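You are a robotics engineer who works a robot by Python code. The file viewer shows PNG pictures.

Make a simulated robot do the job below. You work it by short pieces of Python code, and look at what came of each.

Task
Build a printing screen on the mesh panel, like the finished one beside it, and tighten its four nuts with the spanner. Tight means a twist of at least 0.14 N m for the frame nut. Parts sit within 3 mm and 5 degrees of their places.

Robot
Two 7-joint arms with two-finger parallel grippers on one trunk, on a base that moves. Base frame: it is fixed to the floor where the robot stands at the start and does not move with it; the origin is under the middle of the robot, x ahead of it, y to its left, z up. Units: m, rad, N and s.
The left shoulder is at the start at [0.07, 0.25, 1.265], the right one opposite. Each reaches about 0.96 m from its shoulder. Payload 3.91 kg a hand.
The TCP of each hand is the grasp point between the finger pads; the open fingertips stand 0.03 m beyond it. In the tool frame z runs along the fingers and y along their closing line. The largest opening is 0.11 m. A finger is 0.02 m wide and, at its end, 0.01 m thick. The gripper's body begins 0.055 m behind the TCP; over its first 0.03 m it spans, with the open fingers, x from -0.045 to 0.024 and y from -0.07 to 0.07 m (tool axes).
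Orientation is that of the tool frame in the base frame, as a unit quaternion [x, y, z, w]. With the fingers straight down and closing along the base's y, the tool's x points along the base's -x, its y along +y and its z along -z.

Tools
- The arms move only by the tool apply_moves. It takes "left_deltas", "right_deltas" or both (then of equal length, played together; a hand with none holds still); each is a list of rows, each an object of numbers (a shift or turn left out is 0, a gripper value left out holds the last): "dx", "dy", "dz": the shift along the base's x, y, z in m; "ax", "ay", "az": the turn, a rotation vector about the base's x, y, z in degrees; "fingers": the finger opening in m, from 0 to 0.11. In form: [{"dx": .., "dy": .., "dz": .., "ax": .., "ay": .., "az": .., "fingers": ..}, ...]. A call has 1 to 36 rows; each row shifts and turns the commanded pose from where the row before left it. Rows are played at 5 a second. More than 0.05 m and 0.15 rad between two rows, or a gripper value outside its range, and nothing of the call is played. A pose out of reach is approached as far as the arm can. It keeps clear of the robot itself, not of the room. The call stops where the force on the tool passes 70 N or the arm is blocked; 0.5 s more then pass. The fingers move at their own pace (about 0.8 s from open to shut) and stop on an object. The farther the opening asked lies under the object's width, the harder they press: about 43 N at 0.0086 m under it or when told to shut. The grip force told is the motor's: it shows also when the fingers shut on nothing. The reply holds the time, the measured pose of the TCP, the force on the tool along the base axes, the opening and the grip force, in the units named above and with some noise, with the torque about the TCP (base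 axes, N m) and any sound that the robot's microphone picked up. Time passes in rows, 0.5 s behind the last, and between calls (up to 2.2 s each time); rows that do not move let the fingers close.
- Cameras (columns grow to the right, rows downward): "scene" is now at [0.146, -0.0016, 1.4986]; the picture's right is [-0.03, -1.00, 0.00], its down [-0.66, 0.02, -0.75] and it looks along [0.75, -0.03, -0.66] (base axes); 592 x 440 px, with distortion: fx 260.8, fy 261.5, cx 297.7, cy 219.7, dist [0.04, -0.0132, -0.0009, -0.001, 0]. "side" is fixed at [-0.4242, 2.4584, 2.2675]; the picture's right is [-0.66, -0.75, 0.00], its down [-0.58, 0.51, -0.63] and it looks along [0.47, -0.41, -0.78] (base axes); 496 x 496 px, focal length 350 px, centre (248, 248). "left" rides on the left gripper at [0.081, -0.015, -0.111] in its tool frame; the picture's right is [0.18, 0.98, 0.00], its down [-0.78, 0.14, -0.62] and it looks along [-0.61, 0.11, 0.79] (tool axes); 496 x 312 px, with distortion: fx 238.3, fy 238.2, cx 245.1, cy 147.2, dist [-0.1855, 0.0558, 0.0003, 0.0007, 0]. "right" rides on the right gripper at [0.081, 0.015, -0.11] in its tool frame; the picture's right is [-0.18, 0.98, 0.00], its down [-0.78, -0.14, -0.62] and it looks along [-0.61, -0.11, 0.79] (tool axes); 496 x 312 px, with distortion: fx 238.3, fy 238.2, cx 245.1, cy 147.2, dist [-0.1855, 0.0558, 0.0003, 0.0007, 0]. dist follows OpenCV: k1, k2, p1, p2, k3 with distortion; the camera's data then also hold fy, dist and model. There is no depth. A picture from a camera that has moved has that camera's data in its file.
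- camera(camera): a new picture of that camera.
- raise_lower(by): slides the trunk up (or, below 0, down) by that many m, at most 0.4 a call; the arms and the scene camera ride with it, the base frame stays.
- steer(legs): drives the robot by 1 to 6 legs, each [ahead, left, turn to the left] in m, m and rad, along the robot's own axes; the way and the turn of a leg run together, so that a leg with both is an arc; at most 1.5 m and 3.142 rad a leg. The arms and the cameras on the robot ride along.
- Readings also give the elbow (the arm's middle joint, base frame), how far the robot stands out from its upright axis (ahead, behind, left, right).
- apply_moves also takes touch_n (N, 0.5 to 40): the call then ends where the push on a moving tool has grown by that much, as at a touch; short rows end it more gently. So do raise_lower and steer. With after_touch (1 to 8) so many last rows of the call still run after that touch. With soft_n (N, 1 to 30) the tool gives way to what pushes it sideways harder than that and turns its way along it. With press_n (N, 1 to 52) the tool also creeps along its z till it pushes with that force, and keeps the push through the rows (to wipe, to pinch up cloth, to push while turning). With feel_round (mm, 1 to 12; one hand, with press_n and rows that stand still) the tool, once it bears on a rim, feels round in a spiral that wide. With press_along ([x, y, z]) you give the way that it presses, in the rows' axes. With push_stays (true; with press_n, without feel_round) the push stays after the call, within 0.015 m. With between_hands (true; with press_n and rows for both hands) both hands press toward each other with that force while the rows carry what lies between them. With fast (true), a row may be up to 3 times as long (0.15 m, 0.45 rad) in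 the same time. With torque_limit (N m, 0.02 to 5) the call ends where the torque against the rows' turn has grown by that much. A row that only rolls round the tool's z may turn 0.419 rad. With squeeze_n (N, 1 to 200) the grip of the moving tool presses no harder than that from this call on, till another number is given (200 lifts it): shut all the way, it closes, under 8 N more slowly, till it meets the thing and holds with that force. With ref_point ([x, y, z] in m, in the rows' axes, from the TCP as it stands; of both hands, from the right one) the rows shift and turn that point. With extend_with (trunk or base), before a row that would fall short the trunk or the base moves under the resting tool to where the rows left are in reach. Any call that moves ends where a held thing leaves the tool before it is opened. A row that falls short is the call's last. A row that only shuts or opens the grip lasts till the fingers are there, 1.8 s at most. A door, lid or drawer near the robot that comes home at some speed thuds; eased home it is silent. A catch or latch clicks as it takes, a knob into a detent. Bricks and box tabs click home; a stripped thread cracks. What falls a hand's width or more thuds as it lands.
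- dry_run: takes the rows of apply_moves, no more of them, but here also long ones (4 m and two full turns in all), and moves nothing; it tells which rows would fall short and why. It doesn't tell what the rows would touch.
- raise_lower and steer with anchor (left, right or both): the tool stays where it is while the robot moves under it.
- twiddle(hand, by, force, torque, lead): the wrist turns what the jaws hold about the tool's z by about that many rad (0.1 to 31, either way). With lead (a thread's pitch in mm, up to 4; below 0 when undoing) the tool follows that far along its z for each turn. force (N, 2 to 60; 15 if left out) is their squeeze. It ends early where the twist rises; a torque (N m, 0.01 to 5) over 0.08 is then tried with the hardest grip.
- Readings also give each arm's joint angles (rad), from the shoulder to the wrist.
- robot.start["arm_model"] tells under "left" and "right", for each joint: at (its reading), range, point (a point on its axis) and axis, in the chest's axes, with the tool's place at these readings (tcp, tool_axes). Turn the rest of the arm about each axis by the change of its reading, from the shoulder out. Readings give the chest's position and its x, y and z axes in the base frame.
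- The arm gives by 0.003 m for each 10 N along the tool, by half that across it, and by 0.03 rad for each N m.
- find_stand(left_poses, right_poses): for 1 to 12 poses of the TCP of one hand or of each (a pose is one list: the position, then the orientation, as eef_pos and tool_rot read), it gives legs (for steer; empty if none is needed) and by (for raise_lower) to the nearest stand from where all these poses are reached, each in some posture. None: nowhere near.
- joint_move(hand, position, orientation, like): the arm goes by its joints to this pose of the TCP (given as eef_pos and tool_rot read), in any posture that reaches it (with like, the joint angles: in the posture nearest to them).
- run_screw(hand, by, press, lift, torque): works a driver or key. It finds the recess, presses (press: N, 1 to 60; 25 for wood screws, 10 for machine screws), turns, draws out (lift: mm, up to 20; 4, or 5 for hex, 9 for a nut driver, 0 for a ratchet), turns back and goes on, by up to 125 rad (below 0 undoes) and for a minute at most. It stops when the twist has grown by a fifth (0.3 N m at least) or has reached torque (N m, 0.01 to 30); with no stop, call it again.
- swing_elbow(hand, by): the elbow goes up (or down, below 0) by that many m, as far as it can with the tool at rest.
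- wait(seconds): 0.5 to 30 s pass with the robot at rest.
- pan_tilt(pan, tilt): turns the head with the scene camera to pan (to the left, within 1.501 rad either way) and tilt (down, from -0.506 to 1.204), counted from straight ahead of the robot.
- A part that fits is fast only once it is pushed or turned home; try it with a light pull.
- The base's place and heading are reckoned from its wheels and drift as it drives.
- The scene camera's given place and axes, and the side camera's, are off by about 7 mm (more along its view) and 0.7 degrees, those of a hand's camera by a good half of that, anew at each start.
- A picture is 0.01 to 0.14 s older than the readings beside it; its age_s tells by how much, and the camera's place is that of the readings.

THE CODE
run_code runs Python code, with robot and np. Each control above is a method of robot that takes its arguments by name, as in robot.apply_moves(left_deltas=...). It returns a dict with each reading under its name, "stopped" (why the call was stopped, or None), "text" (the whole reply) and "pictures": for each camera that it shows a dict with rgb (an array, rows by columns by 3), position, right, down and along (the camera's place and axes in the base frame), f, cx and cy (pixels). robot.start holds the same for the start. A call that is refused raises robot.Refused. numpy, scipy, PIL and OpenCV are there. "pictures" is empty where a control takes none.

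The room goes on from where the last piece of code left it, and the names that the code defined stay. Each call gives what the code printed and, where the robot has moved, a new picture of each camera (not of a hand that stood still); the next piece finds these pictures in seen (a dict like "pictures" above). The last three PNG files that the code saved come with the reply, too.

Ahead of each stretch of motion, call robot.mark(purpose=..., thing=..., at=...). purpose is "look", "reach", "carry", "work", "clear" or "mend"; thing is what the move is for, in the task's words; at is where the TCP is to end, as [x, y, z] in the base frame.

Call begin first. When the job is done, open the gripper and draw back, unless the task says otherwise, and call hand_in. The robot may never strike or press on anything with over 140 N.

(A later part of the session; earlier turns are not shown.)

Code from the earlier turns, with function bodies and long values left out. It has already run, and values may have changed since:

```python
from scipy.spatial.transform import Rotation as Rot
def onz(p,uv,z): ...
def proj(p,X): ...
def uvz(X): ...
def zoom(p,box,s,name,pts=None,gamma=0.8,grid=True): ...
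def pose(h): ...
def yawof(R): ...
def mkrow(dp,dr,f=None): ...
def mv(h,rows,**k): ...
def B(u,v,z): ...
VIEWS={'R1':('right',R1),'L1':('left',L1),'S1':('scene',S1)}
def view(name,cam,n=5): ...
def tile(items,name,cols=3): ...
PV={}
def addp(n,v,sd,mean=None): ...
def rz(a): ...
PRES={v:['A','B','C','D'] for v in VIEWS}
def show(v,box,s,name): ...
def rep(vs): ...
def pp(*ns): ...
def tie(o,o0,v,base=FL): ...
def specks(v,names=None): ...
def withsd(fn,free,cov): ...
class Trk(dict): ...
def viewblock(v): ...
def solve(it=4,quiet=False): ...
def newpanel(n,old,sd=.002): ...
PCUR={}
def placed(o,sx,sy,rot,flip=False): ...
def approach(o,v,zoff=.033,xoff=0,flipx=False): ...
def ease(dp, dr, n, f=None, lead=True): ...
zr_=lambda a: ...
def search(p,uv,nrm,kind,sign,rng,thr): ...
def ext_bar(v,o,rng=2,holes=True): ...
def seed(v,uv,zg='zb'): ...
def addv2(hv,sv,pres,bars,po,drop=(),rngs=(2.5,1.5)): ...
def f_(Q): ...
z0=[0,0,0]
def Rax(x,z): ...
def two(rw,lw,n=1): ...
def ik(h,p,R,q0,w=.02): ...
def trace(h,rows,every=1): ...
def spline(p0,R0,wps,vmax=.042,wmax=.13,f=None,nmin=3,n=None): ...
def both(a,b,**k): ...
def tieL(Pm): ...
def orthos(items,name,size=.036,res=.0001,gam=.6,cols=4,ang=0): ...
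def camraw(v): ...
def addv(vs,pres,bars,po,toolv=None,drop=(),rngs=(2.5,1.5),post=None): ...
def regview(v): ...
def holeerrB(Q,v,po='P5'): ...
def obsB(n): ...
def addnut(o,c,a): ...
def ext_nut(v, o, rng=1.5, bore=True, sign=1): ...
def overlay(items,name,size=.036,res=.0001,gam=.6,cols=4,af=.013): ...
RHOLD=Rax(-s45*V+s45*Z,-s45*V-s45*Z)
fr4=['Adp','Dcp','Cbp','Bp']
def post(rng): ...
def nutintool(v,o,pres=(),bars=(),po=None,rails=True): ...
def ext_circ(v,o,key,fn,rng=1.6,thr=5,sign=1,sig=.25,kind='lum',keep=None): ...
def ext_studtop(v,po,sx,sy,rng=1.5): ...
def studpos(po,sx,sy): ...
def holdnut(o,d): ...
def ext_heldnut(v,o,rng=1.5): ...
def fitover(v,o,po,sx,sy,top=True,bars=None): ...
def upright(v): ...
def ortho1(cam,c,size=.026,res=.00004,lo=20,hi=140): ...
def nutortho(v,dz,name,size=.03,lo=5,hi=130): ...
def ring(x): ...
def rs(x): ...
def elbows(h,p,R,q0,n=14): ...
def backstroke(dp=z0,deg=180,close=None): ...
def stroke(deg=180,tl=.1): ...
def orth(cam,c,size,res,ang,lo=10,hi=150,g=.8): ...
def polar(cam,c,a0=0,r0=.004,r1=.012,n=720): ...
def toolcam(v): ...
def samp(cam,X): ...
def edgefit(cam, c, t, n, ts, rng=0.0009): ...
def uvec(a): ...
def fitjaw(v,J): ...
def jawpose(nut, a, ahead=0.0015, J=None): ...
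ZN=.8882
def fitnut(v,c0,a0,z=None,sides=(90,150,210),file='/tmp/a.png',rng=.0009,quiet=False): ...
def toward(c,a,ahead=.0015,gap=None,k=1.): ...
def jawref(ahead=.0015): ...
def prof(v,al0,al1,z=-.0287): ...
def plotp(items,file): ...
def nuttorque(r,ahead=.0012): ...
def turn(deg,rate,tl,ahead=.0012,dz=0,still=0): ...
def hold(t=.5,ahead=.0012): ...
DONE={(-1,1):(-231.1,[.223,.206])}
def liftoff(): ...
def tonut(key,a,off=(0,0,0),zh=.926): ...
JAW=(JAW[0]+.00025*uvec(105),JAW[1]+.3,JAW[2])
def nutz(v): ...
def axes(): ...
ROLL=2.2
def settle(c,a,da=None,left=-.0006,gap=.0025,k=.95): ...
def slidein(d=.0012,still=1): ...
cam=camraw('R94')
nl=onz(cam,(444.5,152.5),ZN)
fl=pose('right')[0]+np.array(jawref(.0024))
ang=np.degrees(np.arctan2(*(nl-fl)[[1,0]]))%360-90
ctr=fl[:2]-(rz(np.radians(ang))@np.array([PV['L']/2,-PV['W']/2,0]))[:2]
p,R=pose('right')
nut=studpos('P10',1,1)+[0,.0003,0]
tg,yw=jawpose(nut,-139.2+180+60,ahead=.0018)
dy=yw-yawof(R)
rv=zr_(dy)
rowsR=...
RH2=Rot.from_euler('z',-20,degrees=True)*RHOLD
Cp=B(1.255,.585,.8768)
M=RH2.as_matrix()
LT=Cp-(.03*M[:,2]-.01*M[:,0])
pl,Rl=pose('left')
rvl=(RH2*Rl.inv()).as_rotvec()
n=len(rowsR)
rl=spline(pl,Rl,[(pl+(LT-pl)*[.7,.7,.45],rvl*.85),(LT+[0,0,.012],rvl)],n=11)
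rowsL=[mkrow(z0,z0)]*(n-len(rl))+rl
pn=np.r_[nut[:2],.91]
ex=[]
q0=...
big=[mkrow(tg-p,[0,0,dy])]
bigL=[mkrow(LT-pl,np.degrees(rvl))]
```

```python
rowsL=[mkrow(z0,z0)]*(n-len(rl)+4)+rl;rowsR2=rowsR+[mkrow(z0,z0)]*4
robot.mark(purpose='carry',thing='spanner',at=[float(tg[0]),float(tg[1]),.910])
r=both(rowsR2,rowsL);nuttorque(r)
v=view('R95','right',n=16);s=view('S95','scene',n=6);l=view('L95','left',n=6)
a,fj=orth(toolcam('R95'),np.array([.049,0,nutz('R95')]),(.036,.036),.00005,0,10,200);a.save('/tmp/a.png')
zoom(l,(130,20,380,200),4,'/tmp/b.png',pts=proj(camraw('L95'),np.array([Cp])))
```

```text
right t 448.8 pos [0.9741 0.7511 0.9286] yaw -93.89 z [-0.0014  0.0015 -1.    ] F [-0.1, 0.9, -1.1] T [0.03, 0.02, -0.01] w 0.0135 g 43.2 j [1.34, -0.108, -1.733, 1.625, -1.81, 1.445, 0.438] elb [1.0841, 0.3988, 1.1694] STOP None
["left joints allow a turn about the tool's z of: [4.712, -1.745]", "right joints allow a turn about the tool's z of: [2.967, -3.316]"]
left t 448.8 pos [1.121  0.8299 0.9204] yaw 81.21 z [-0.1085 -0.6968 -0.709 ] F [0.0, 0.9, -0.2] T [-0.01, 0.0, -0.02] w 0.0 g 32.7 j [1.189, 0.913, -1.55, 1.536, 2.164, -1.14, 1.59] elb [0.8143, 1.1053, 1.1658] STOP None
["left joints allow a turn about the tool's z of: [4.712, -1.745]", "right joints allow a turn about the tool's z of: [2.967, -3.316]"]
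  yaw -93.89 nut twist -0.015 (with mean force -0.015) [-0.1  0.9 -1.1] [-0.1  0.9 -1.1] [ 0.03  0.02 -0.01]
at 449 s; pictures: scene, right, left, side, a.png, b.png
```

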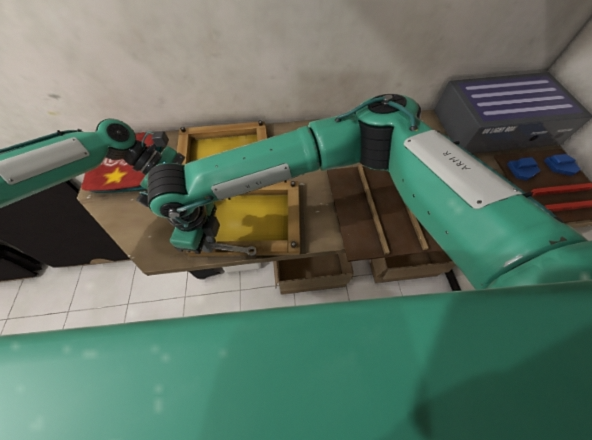

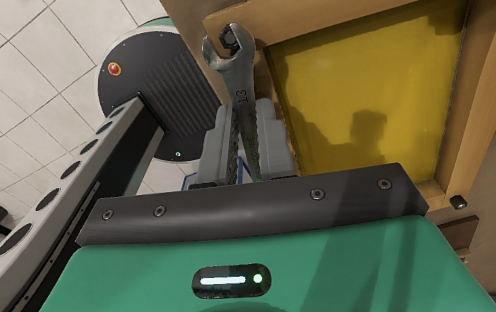

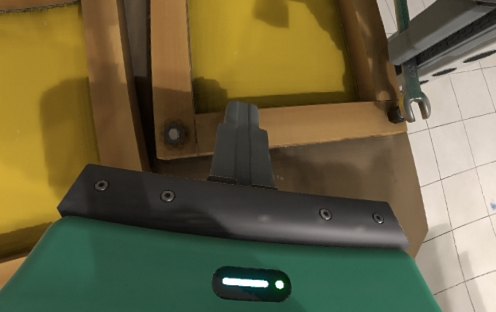

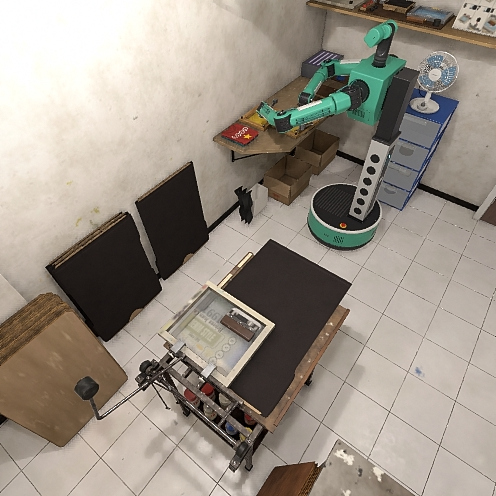

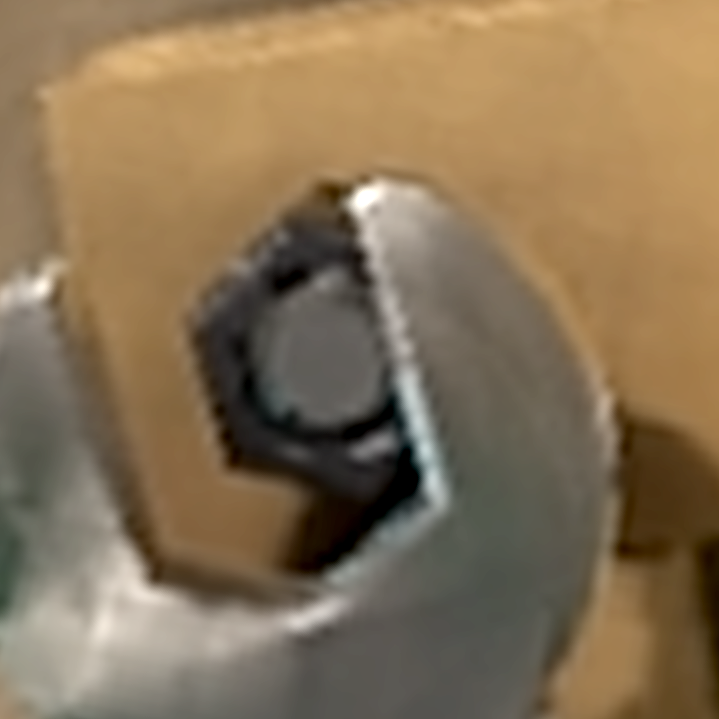

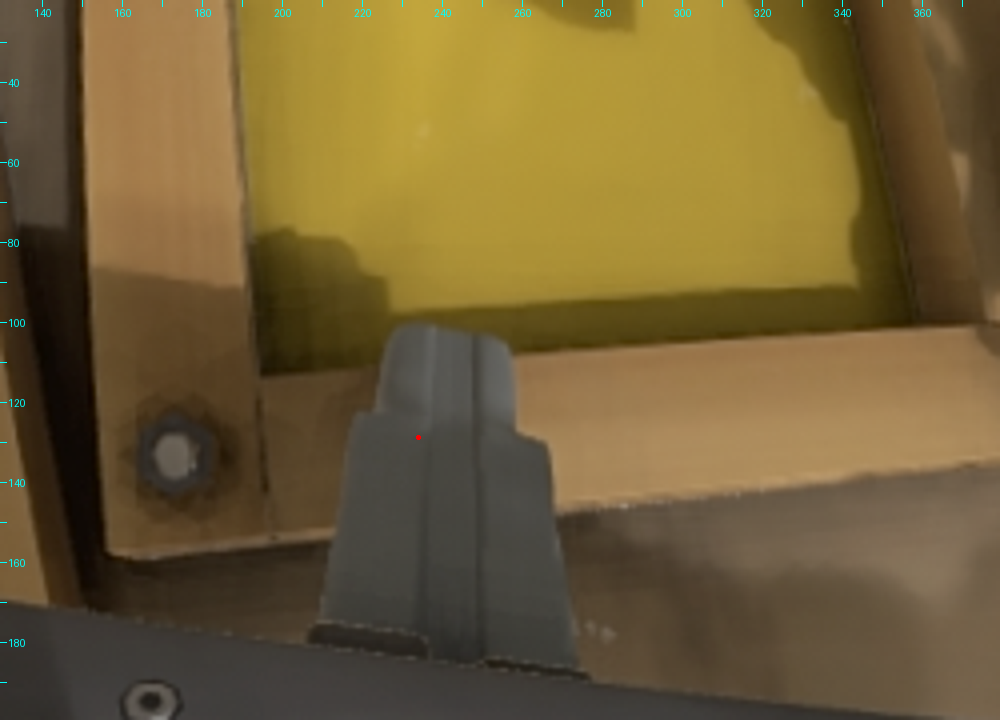

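```python
robot.mark(purpose='work',thing='printing screen',at=[float(x) for x in LT])
r=mv('left',[mkrow([0,0,-.006],z0),mkrow([0,0,-.003],z0)]+[mkrow(z0,z0)]*4,press_n=6,press_along=[0,0,-1],push_stays=True)
v=view('R96','right',n=16)
c,a=fitnut('R96',fj(328,352),15,sides=(90,150))
```

```text
left t 450.2 pos [1.1203 0.8297 0.9046] yaw 81.09 z [-0.1087 -0.7021 -0.7038] F [-1.6, 0.1, 7.6] T [-0.08, 0.03, -0.01] w 0.0 g 32.8 j [1.161, 0.899, -1.545, 1.506, 2.166, -1.133, 1.559] elb [0.816, 1.1003, 1.155] STOP None
["left joints allow a turn about the tool's z of: [4.712, -1.745]"]
R96 nut ahead 0.33 left -1.82 ang 1.11 dr -0.00 rms 0.02 n 14 gap 11.8
at 450 s; pictures: scene, left, side, a.png
```

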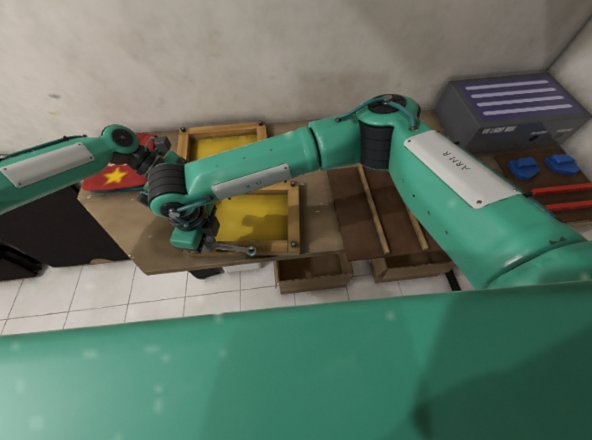

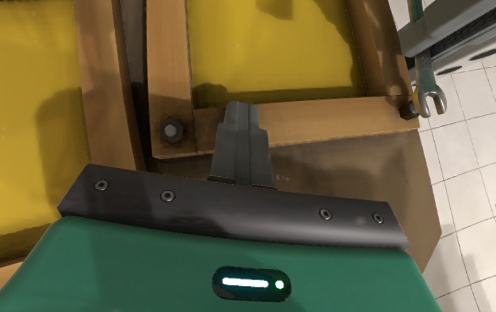

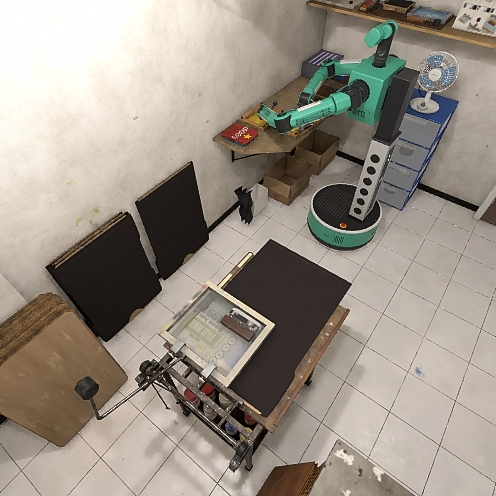

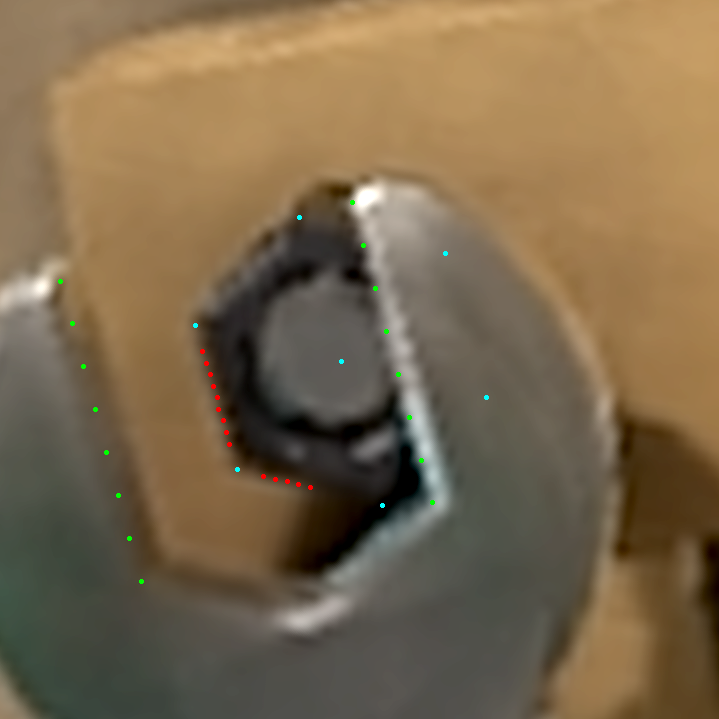

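```python
robot.mark(purpose='carry',thing='spanner',at=[float(tg[0]),float(tg[1]),.910])
r=settle(c,a,da=.5,gap=.003,k=.9,left=-.0005);print(r['left_contact_force'],r.get('left_still pressing with'))
v=view('R97','right',n=16);c,a=fitnut('R97',JAW[0]+.0016*uvec(15)-.0006*uvec(105),15,sides=(90,150),rng=.0011)
plotp([('R97',-.001,.003),('R97',.007,.009),('R89',-.001,.003)],'/tmp/b.png')
```

```text
[ 0.0013 -0.0009 -0.0088] 0.5
right t 451.1 pos [0.9744 0.7487 0.9182] yaw -93.42 z [ 0.0343  0.0131 -0.9993] F [-0.2, 0.3, -0.3] T [0.02, 0.0, -0.04] w 0.0135 g 42.6 j [1.337, -0.108, -1.758, 1.634, -1.855, 1.429, 0.45] elb [1.0832, 0.4028, 1.168] STOP None
["right joints allow a turn about the tool's z of: [2.967, -3.491]"]
[-1.2, 0.3, 5.8] 6
R97 nut ahead 2.51 left 0.02 ang 1.66 dr 0.00 rms 0.12 n 18 gap 2.0
at 451 s; pictures: scene, right, side, a.png, b.png
```

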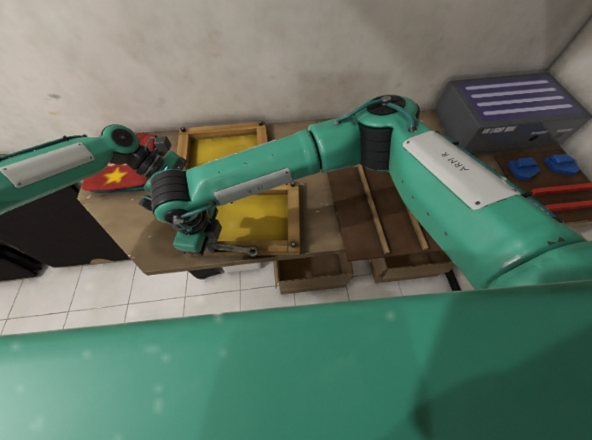

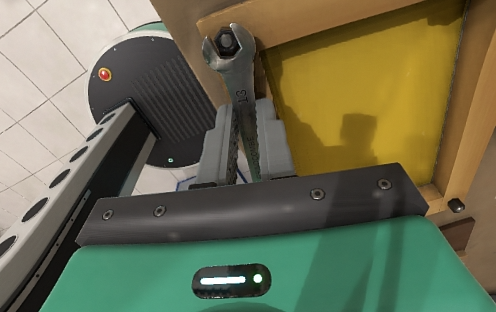

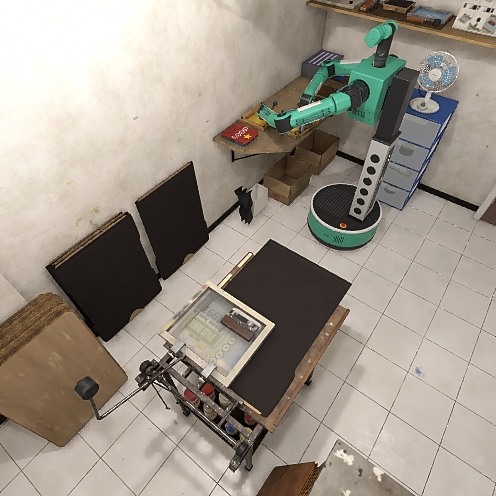

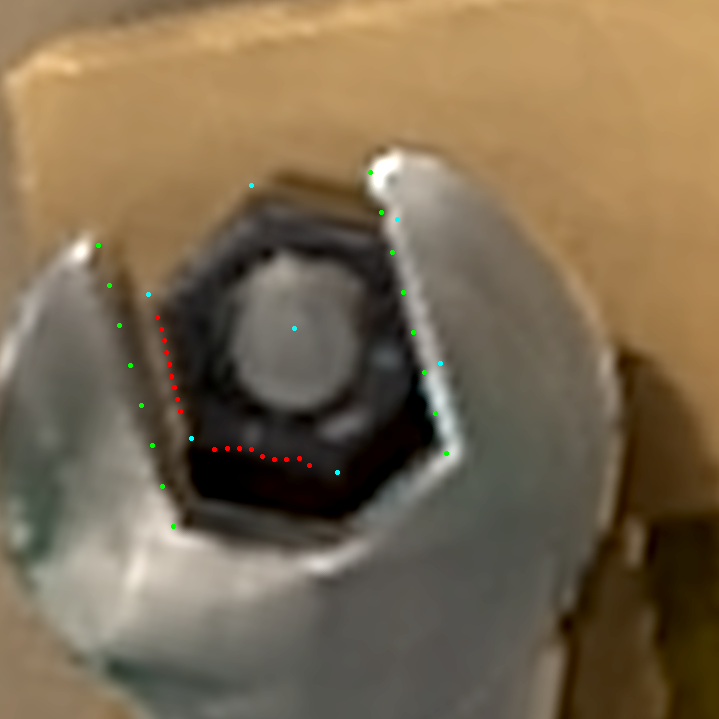

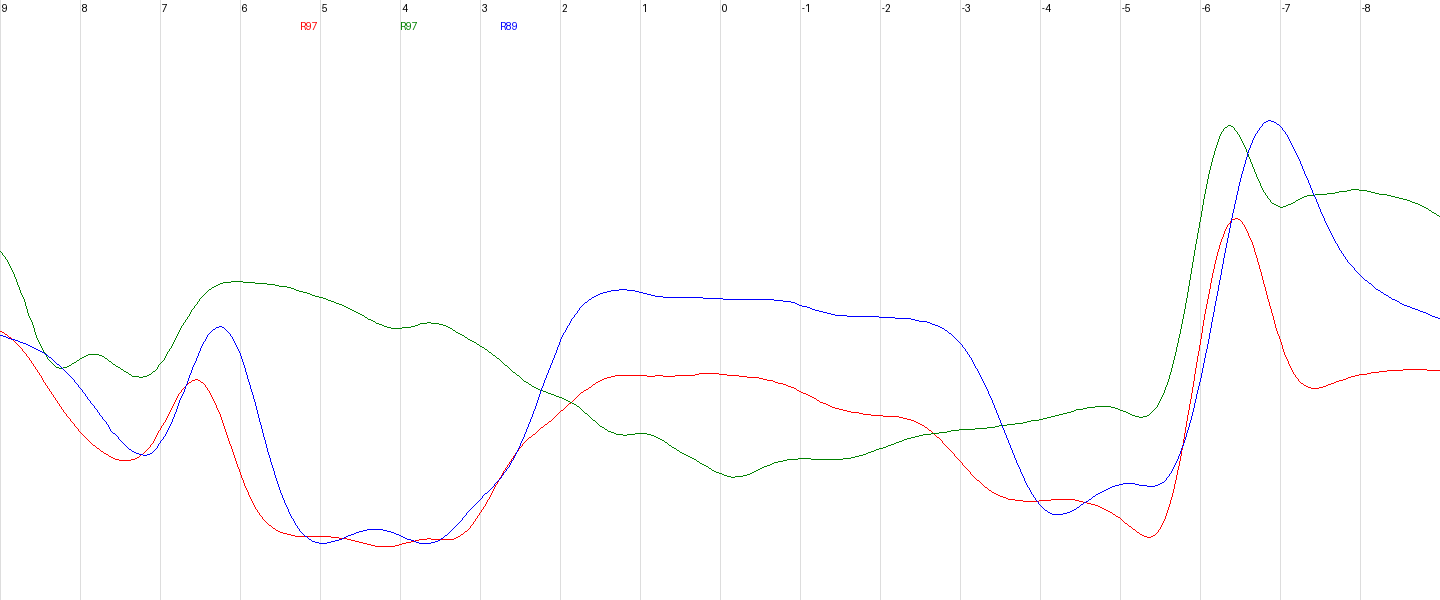

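```python
ax_,lf=axes()
r=mv('right',[mkrow(lf*.0002+ax_*.0005+[0,0,-.001],z0)]+[mkrow(z0,z0)]*2,press_n=2.5,push_stays=True);print(r['left_contact_force'],r.get('left_still pressing with'))
v=view('R98','right',n=16);c,a=fitnut('R98',JAW[0]+.0018*uvec(15)-.0002*uvec(105),15,sides=(90,150),rng=.0009)
plotp([('R98',-.001,.003),('R98',.007,.009),('R89',-.001,.003)],'/tmp/b.png')
```

```text
right t 452.1 pos [0.975  0.7514 0.9162] yaw -93.42 z [ 0.033   0.0146 -0.9994] F [0.6, -0.2, 1.8] T [0.14, 0.0, -0.08] w 0.0135 g 43.6 j [1.333, -0.106, -1.761, 1.63, -1.859, 1.422, 0.45] elb [1.0813, 0.4008, 1.1667] STOP None
["right joints allow a turn about the tool's z of: [2.967, -3.491]"]
[-0.9, 0.5, 4.8] 6
R98 nut ahead 1.49 left -1.16 ang -5.93 dr -0.00 rms 0.15 n 17 gap 0.0
at 452 s; pictures: scene, side, a.png, b.png
```

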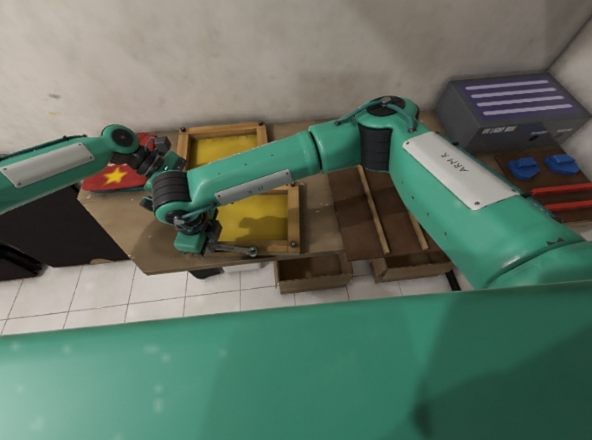

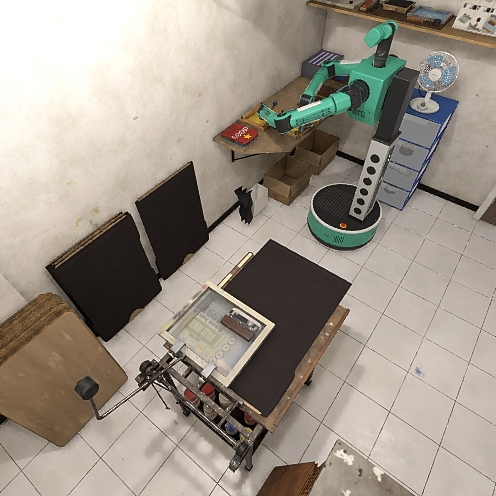

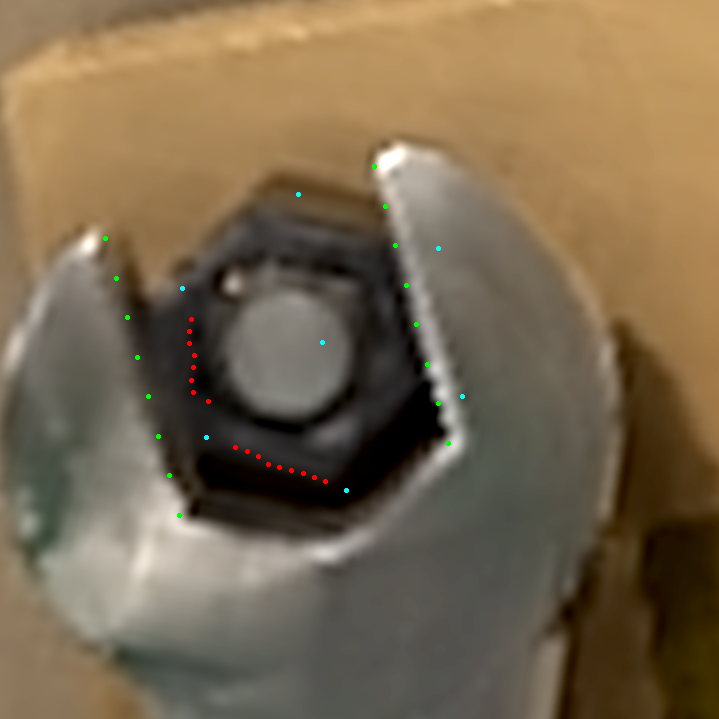

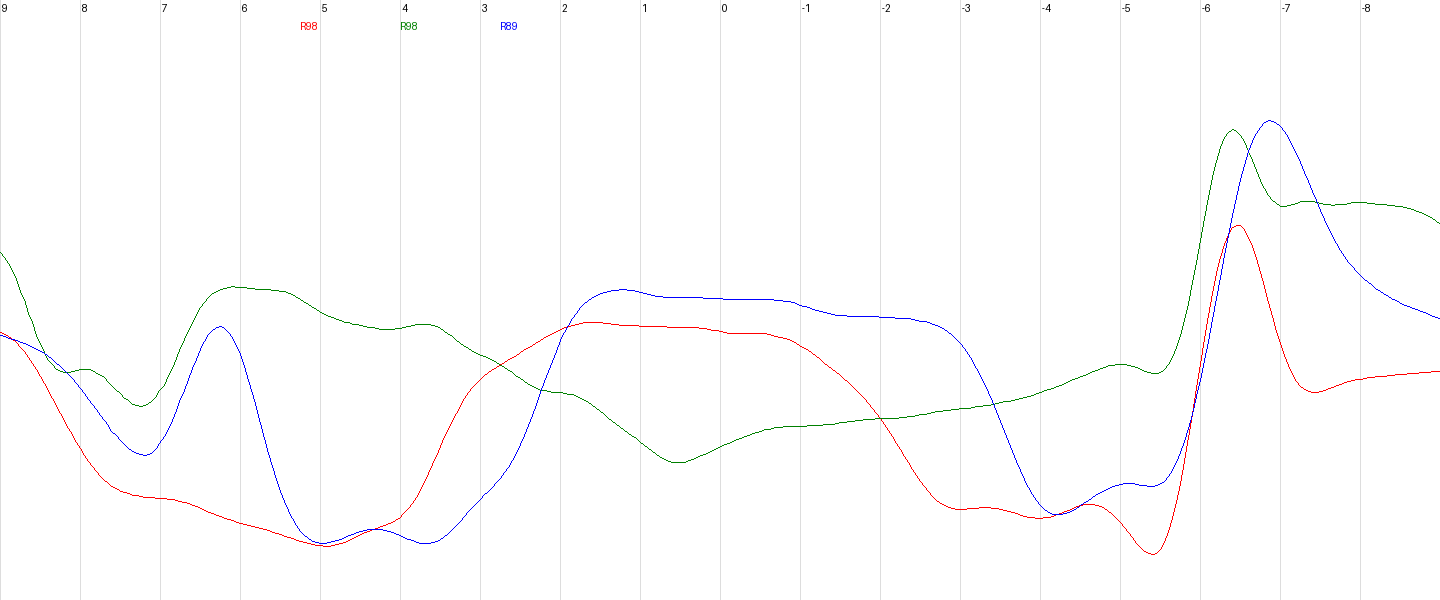

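```python
ax_,lf=axes()
rows=[mkrow(lf*.0003,z0)]*3+[mkrow(-lf*.0003,z0)]*2+[mkrow(z0,ax_*ROLL/2)]*2
r=mv('right',rows,press_n=2.5,push_stays=True,ref_point=jawref(.0012));print(r['left_contact_force'])
v=view('R99','right',n=16);c,a=fitnut('R99',JAW[0]+.0018*uvec(15),15,sides=(90,150),rng=.0007)
plotp([('R99',-.001,.003),('R99',.007,.009),('R89',-.001,.003)],'/tmp/b.png')
```

```text
right t 453.8 pos [0.9751 0.7515 0.9161] yaw -93.49 z [-0.0011  0.0099 -0.9999] F [0.3, 0.8, 2.1] T [0.15, -0.02, -0.03] w 0.0135 g 42.6 j [1.326, -0.103, -1.751, 1.616, -1.829, 1.422, 0.424] elb [1.0853, 0.3985, 1.164] STOP None
["right joints allow a turn about the tool's z of: [2.967, -3.316]"]
[-1.0, 2.3, 5.0]
R99 nut ahead 2.67 left 0.36 ang 2.76 dr 0.00 rms 0.14 n 18 gap -0.3
at 454 s; pictures: scene, side, a.png, b.png
```

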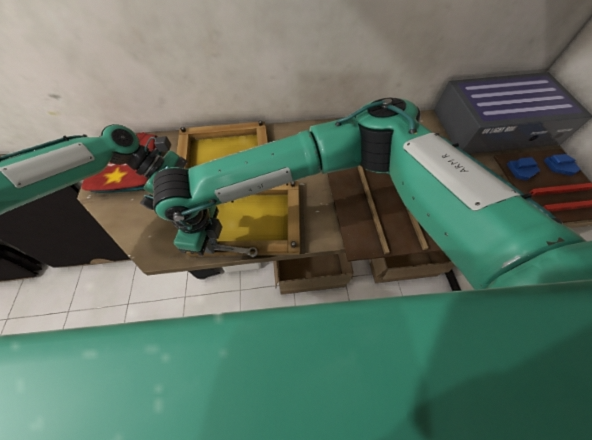

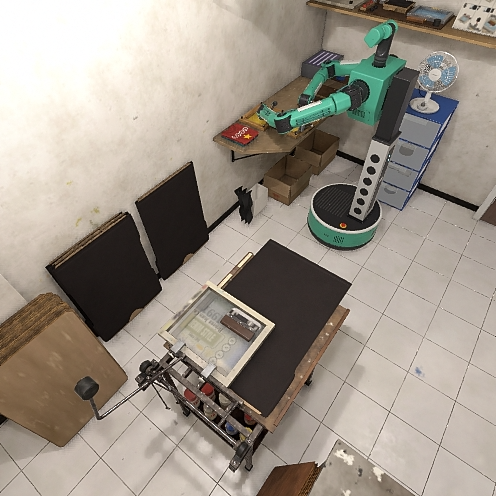

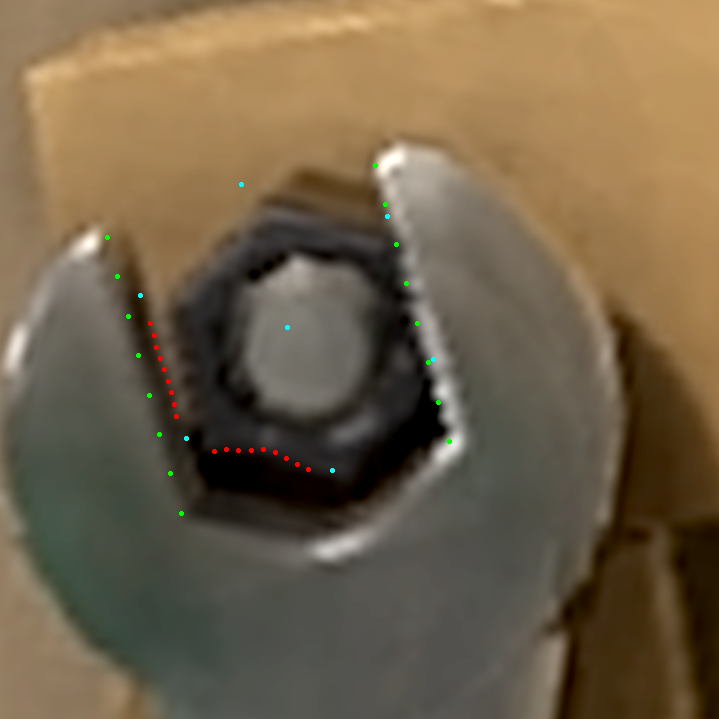

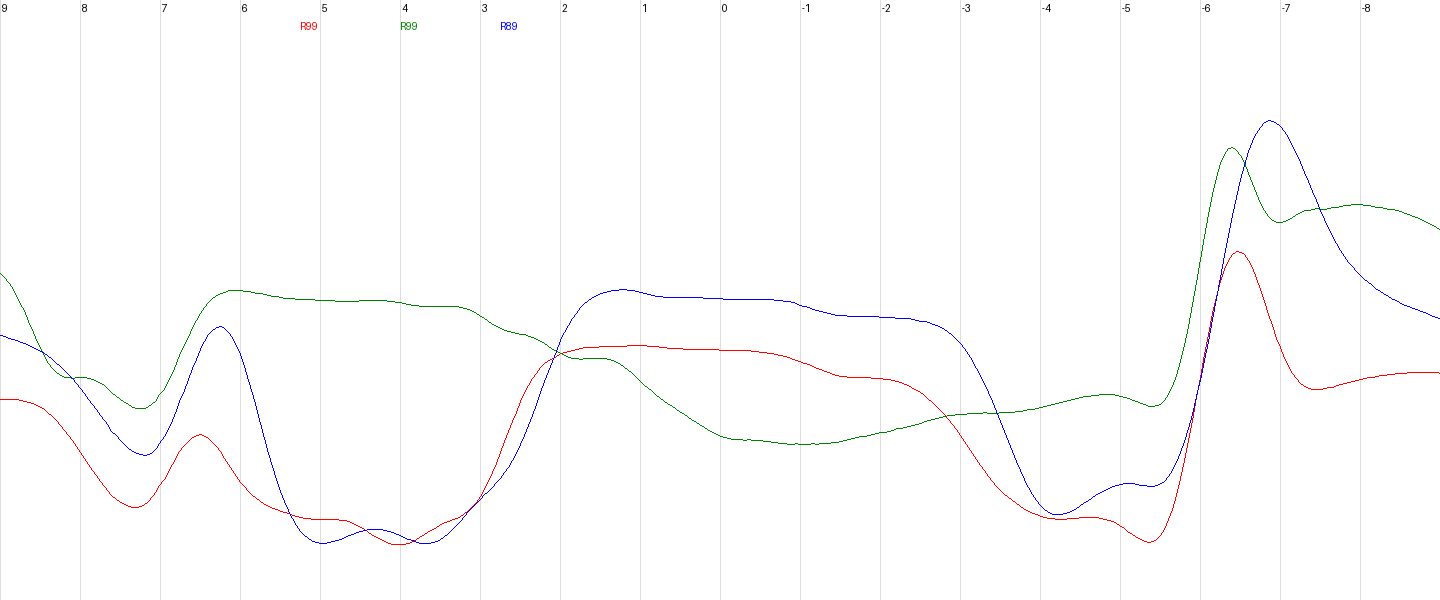

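```python
ax_,lf=axes()
rows=[mkrow(-lf*.0001,-ax_*1.1)]*2+[mkrow(-lf*.0003,z0)]*3+[mkrow(z0,ax_*1.1)]*2+[mkrow(z0,z0)]*1
r=mv('right',rows,press_n=2.5,push_stays=True,ref_point=jawref(.0015));print(r['left_contact_force'])
v=view('R100','right',n=16);c,a=fitnut('R100',JAW[0]+.0018*uvec(15),15,sides=(90,150),rng=.0007)
plotp([('R100',-.001,.003),('R100',.007,.009),('R89',-.001,.003)],'/tmp/b.png')
```

```text
right t 455.9 pos [0.9753 0.7517 0.9109] yaw -93.40 z [ 0.0014 -0.0015 -1.    ] F [-2.2, 0.3, -1.1] T [-0.02, 0.06, 0.12] w 0.0135 g 42.8 j [1.321, -0.11, -1.758, 1.602, -1.829, 1.424, 0.419] elb [1.0814, 0.3986, 1.1633] STOP None
["right joints allow a turn about the tool's z of: [2.967, -3.316]"]
[-0.2, 1.1, 5.1]
R100 nut ahead 1.58 left 0.25 ang -0.54 dr 0.00 rms 0.12 n 18 gap -6.1
at 456 s; pictures: scene, right, side, a.png, b.png
```

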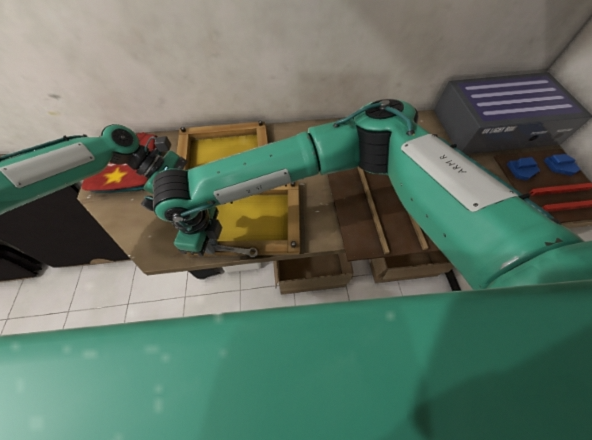

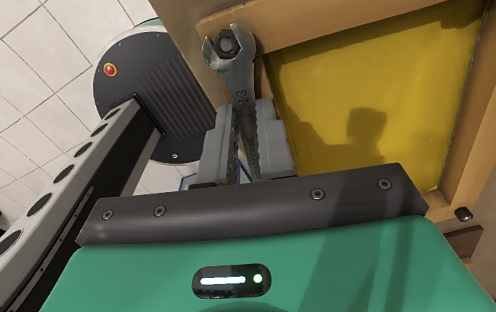

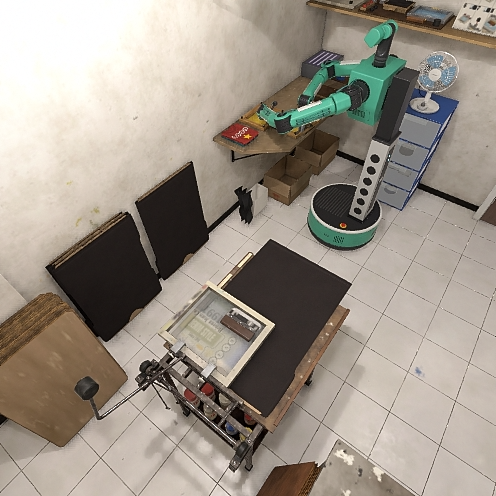

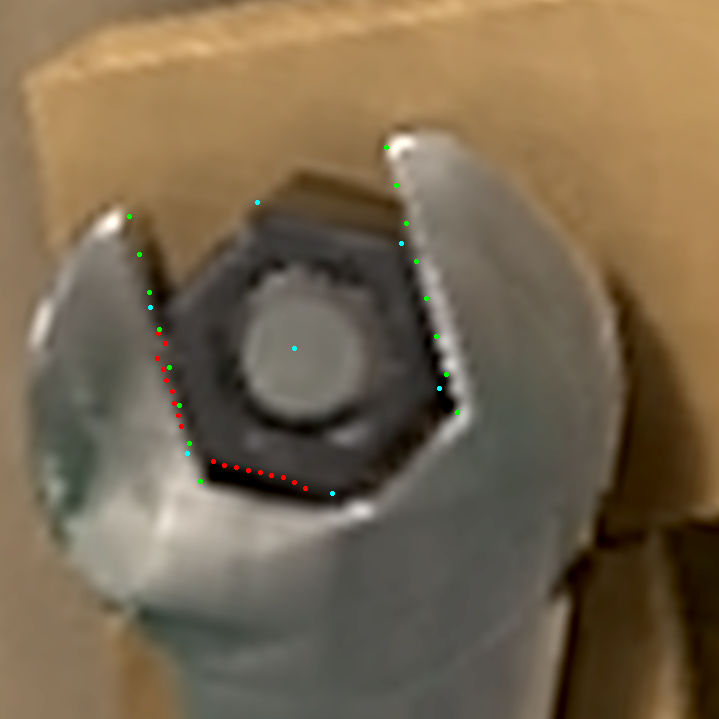

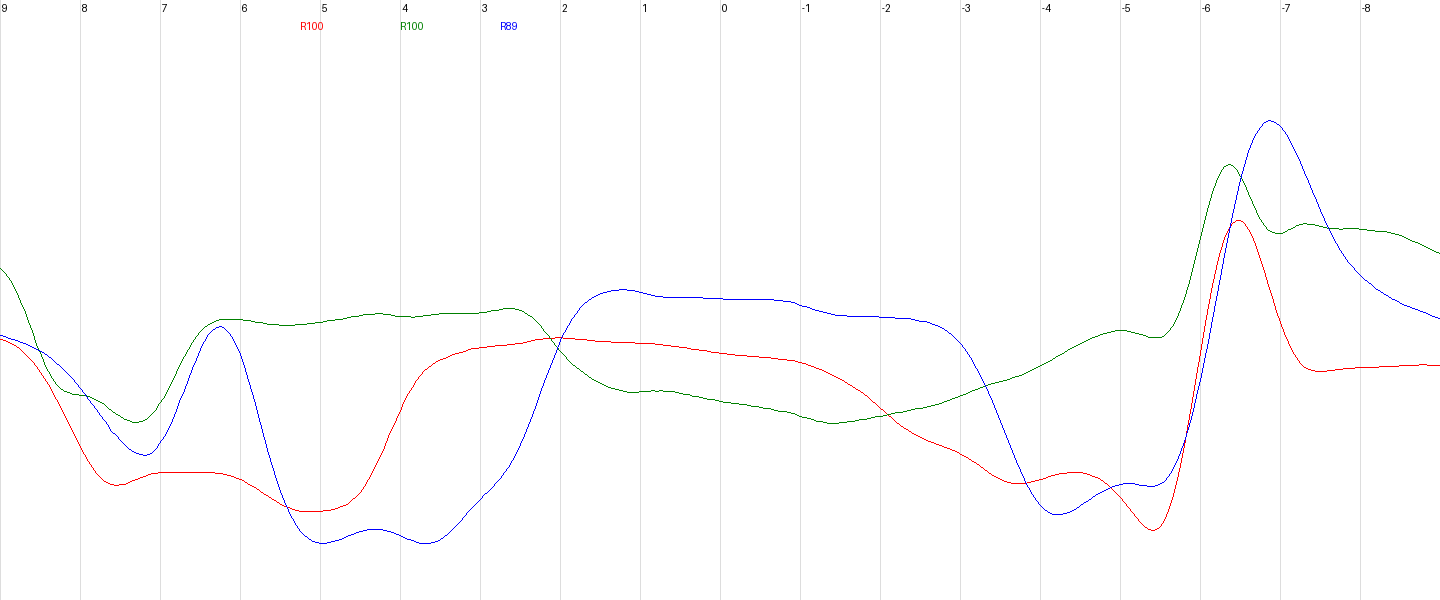

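```python
def turn(deg,rate,tl,ahead=.0012,dz=0,still=3,dp=z0):
    n=int(np.ceil(abs(deg)/rate))+1;w=np.ones(n);w[-2:]=.65,.35;w/=w.sum()
    rows=[mkrow((np.array(dp,float)+[0,0,dz])*x,[0,0,-deg*x]) for x in w]+[mkrow(z0,z0)]*still
    r=mv('right',rows,ref_point=jawref(ahead),torque_limit=tl);nuttorque(r,ahead);print('  left',r['left_contact_force'],r.get('left_mean force'),r['left_eef_pos']);return r
robot.mark(purpose='work',thing='frame nut',at=[float(x) for x in pose('right')[0]+[-.035,.02,0]])
r=turn(35,3.5,.4,ahead=.0014)
v=view('R101','right',n=10);s=view('S101','scene',n=4)
c,a=fitnut('R101',JAW[0]+.0016*uvec(15),15,sides=(90,150),rng=.0007)
```

```text
right t 458.9 pos [0.9467 0.7593 0.9115] yaw -128.30 z [-0.0027  0.0009 -1.    ] F [-3.2, 1.4, -4.1] T [-0.07, 0.06, 0.22] w 0.0135 g 42.4 j [1.264, -0.141, -1.721, 1.62, -1.881, 1.482, 1.07] elb [1.0707, 0.4112, 1.1421] STOP None
["right joints allow a turn about the tool's z of: [2.269, -4.014]"]
  yaw -128.30 nut twist 0.050 (with mean force 0.076) [-3.2  1.4 -4.1] [-2.15  1.99 -3.37] [-0.07  0.06  0.22]
  left [2.1, 0.7, 5.1] [1.45, 0.01, 6.38] [1.1208, 0.8281, 0.9051]
R101 nut ahead 1.54 left 0.41 ang 6.06 dr -0.00 rms 0.06 n 17 gap -5.4
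at 459 s; pictures: scene, right, side, a.png
```

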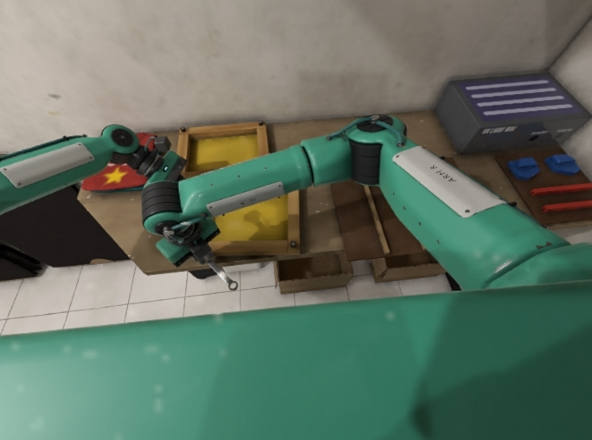

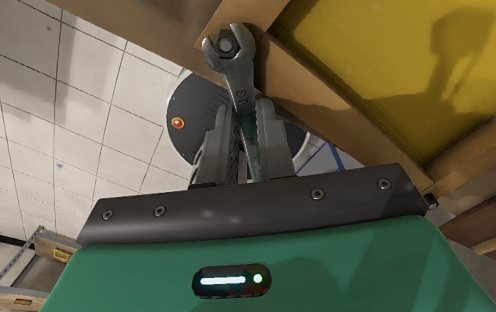

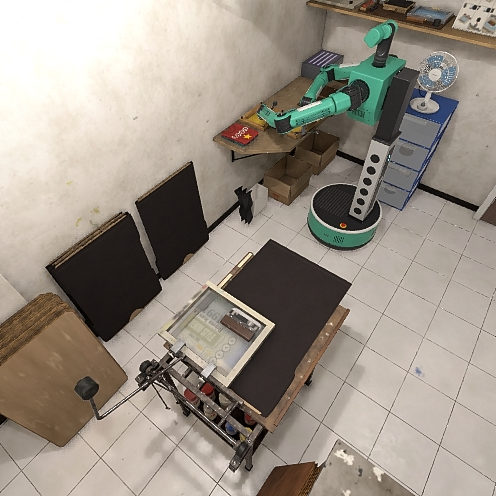

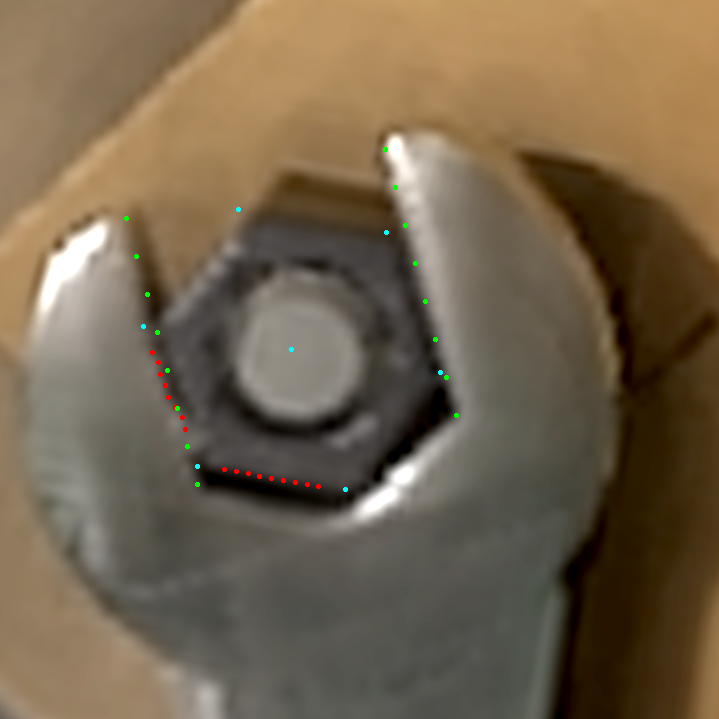

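```python
r=turn(35,3.5,.45,ahead=.0014,dz=-.001,dp=[-.0003,.0003,0])
v=view('R102','right',n=10);s=view('S102','scene',n=4)
c,a=fitnut('R102',JAW[0]+.0016*uvec(15),15,sides=(90,150),rng=.0007)
```

```text
right t 461.8 pos [0.9296 0.7822 0.9118] yaw -163.45 z [ 0.0037  0.0026 -1.    ] F [-0.1, 0.9, 2.3] T [0.09, -0.1, 0.17] w 0.0135 g 43.4 j [1.197, -0.206, -1.679, 1.569, -1.944, 1.541, 1.684] elb [1.0541, 0.4298, 1.1181] STOP None
["right joints allow a turn about the tool's z of: [1.571, -4.712]"]
  yaw -163.45 nut twist 0.126 (with mean force 0.116) [-0.1  0.9  2.3] [-0.35  1.03  1.37] [ 0.09 -0.1   0.17]
  left [0.8, 0.2, 6.6] [1.44, 0.59, 6.54] [1.1206, 0.8279, 0.9051]
R102 nut ahead 1.17 left -0.06 ang 4.07 dr -0.00 rms 0.03 n 18 gap -4.9
at 462 s; pictures: scene, right, side, a.png
```

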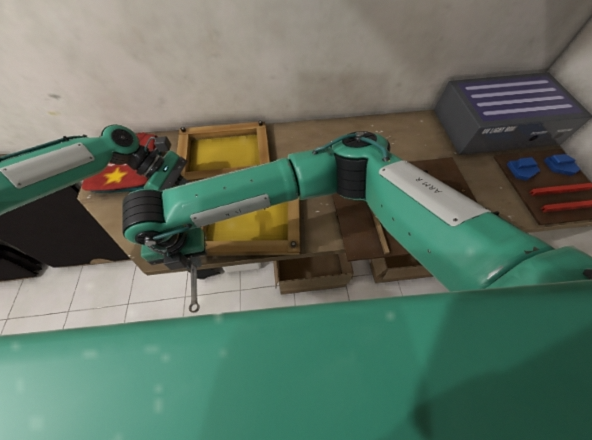

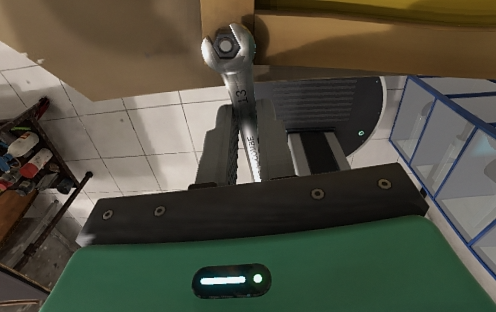

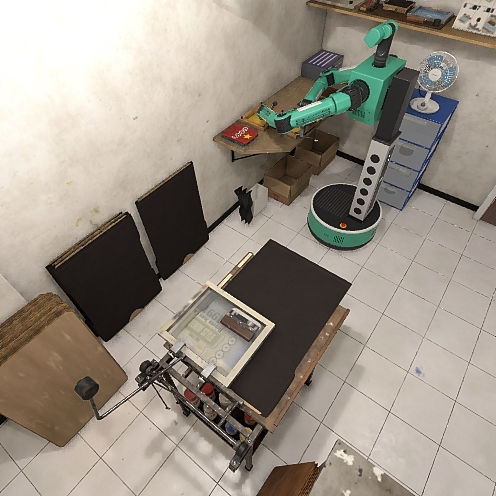

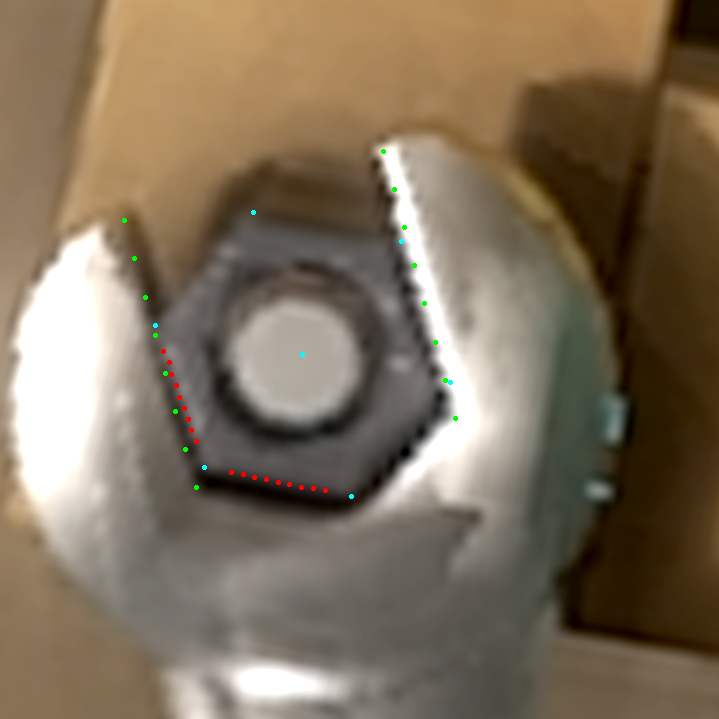

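```python
r=turn(20,2.5,.45,ahead=.0012,dz=.0002)
v=view('R103','right',n=10);s=view('S103','scene',n=4)
```

```text
right t 464.7 pos [0.9268 0.8003 0.9111] yaw -183.55 z [ 0.006  -0.0002 -1.    ] F [-3.2, 0.9, -0.1] T [0.03, 0.02, 0.1] w 0.0135 g 43.4 j [1.161, -0.246, -1.648, 1.513, -1.977, 1.573, 2.009] elb [1.0435, 0.4452, 1.1059] STOP None
["right joints allow a turn about the tool's z of: [1.222, -5.061]"]
  yaw -183.55 nut twist 0.056 (with mean force 0.117) [-3.2  0.9 -0.1] [-3.18 -0.33 -0.35] [0.03 0.02 0.1 ]
  left [2.3, 0.8, 7.3] [1.84, 0.25, 6.98] [1.1204, 0.8279, 0.9051]
at 465 s; pictures: scene, right, side
```

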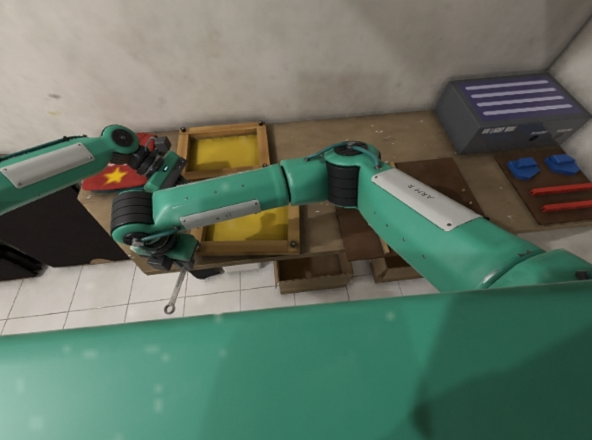

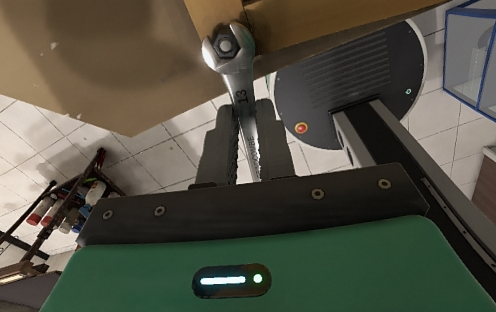

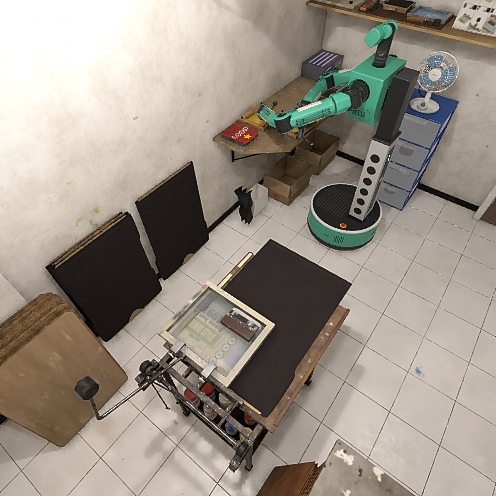

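```python
r=turn(8,1.5,.4,ahead=.0012,dp=[-.0003,0,0],still=3)
v=view('R104','right',n=10);s=view('S104','scene',n=4)
c,a=fitnut('R104',JAW[0]+.0016*uvec(15),15,sides=(90,150),rng=.0007)
```

```text
right t 466.8 pos [0.9279 0.8059 0.9113] yaw -191.71 z [ 0.0042  0.0016 -1.    ] F [-2.6, -0.4, -0.3] T [0.05, -0.03, 0.02] w 0.0135 g 43.1 j [1.147, -0.262, -1.634, 1.485, -1.99, 1.587, 2.135] elb [1.0367, 0.4519, 1.1076] STOP None
["right joints allow a turn about the tool's z of: [1.047, -5.061]"]
  yaw -191.71 nut twist 0.058 (with mean force 0.107) [-2.6 -0.4 -0.3] [-2.66 -1.4  -0.04] [ 0.05 -0.03  0.02]
  left [1.8, 0.1, 7.2] [1.29, 0.73, 6.63] [1.1205, 0.8279, 0.9051]
R104 nut ahead 1.33 left -0.18 ang 3.84 dr -0.00 rms 0.03 n 18 gap -5.4
at 467 s; pictures: scene, right, side, a.png
```

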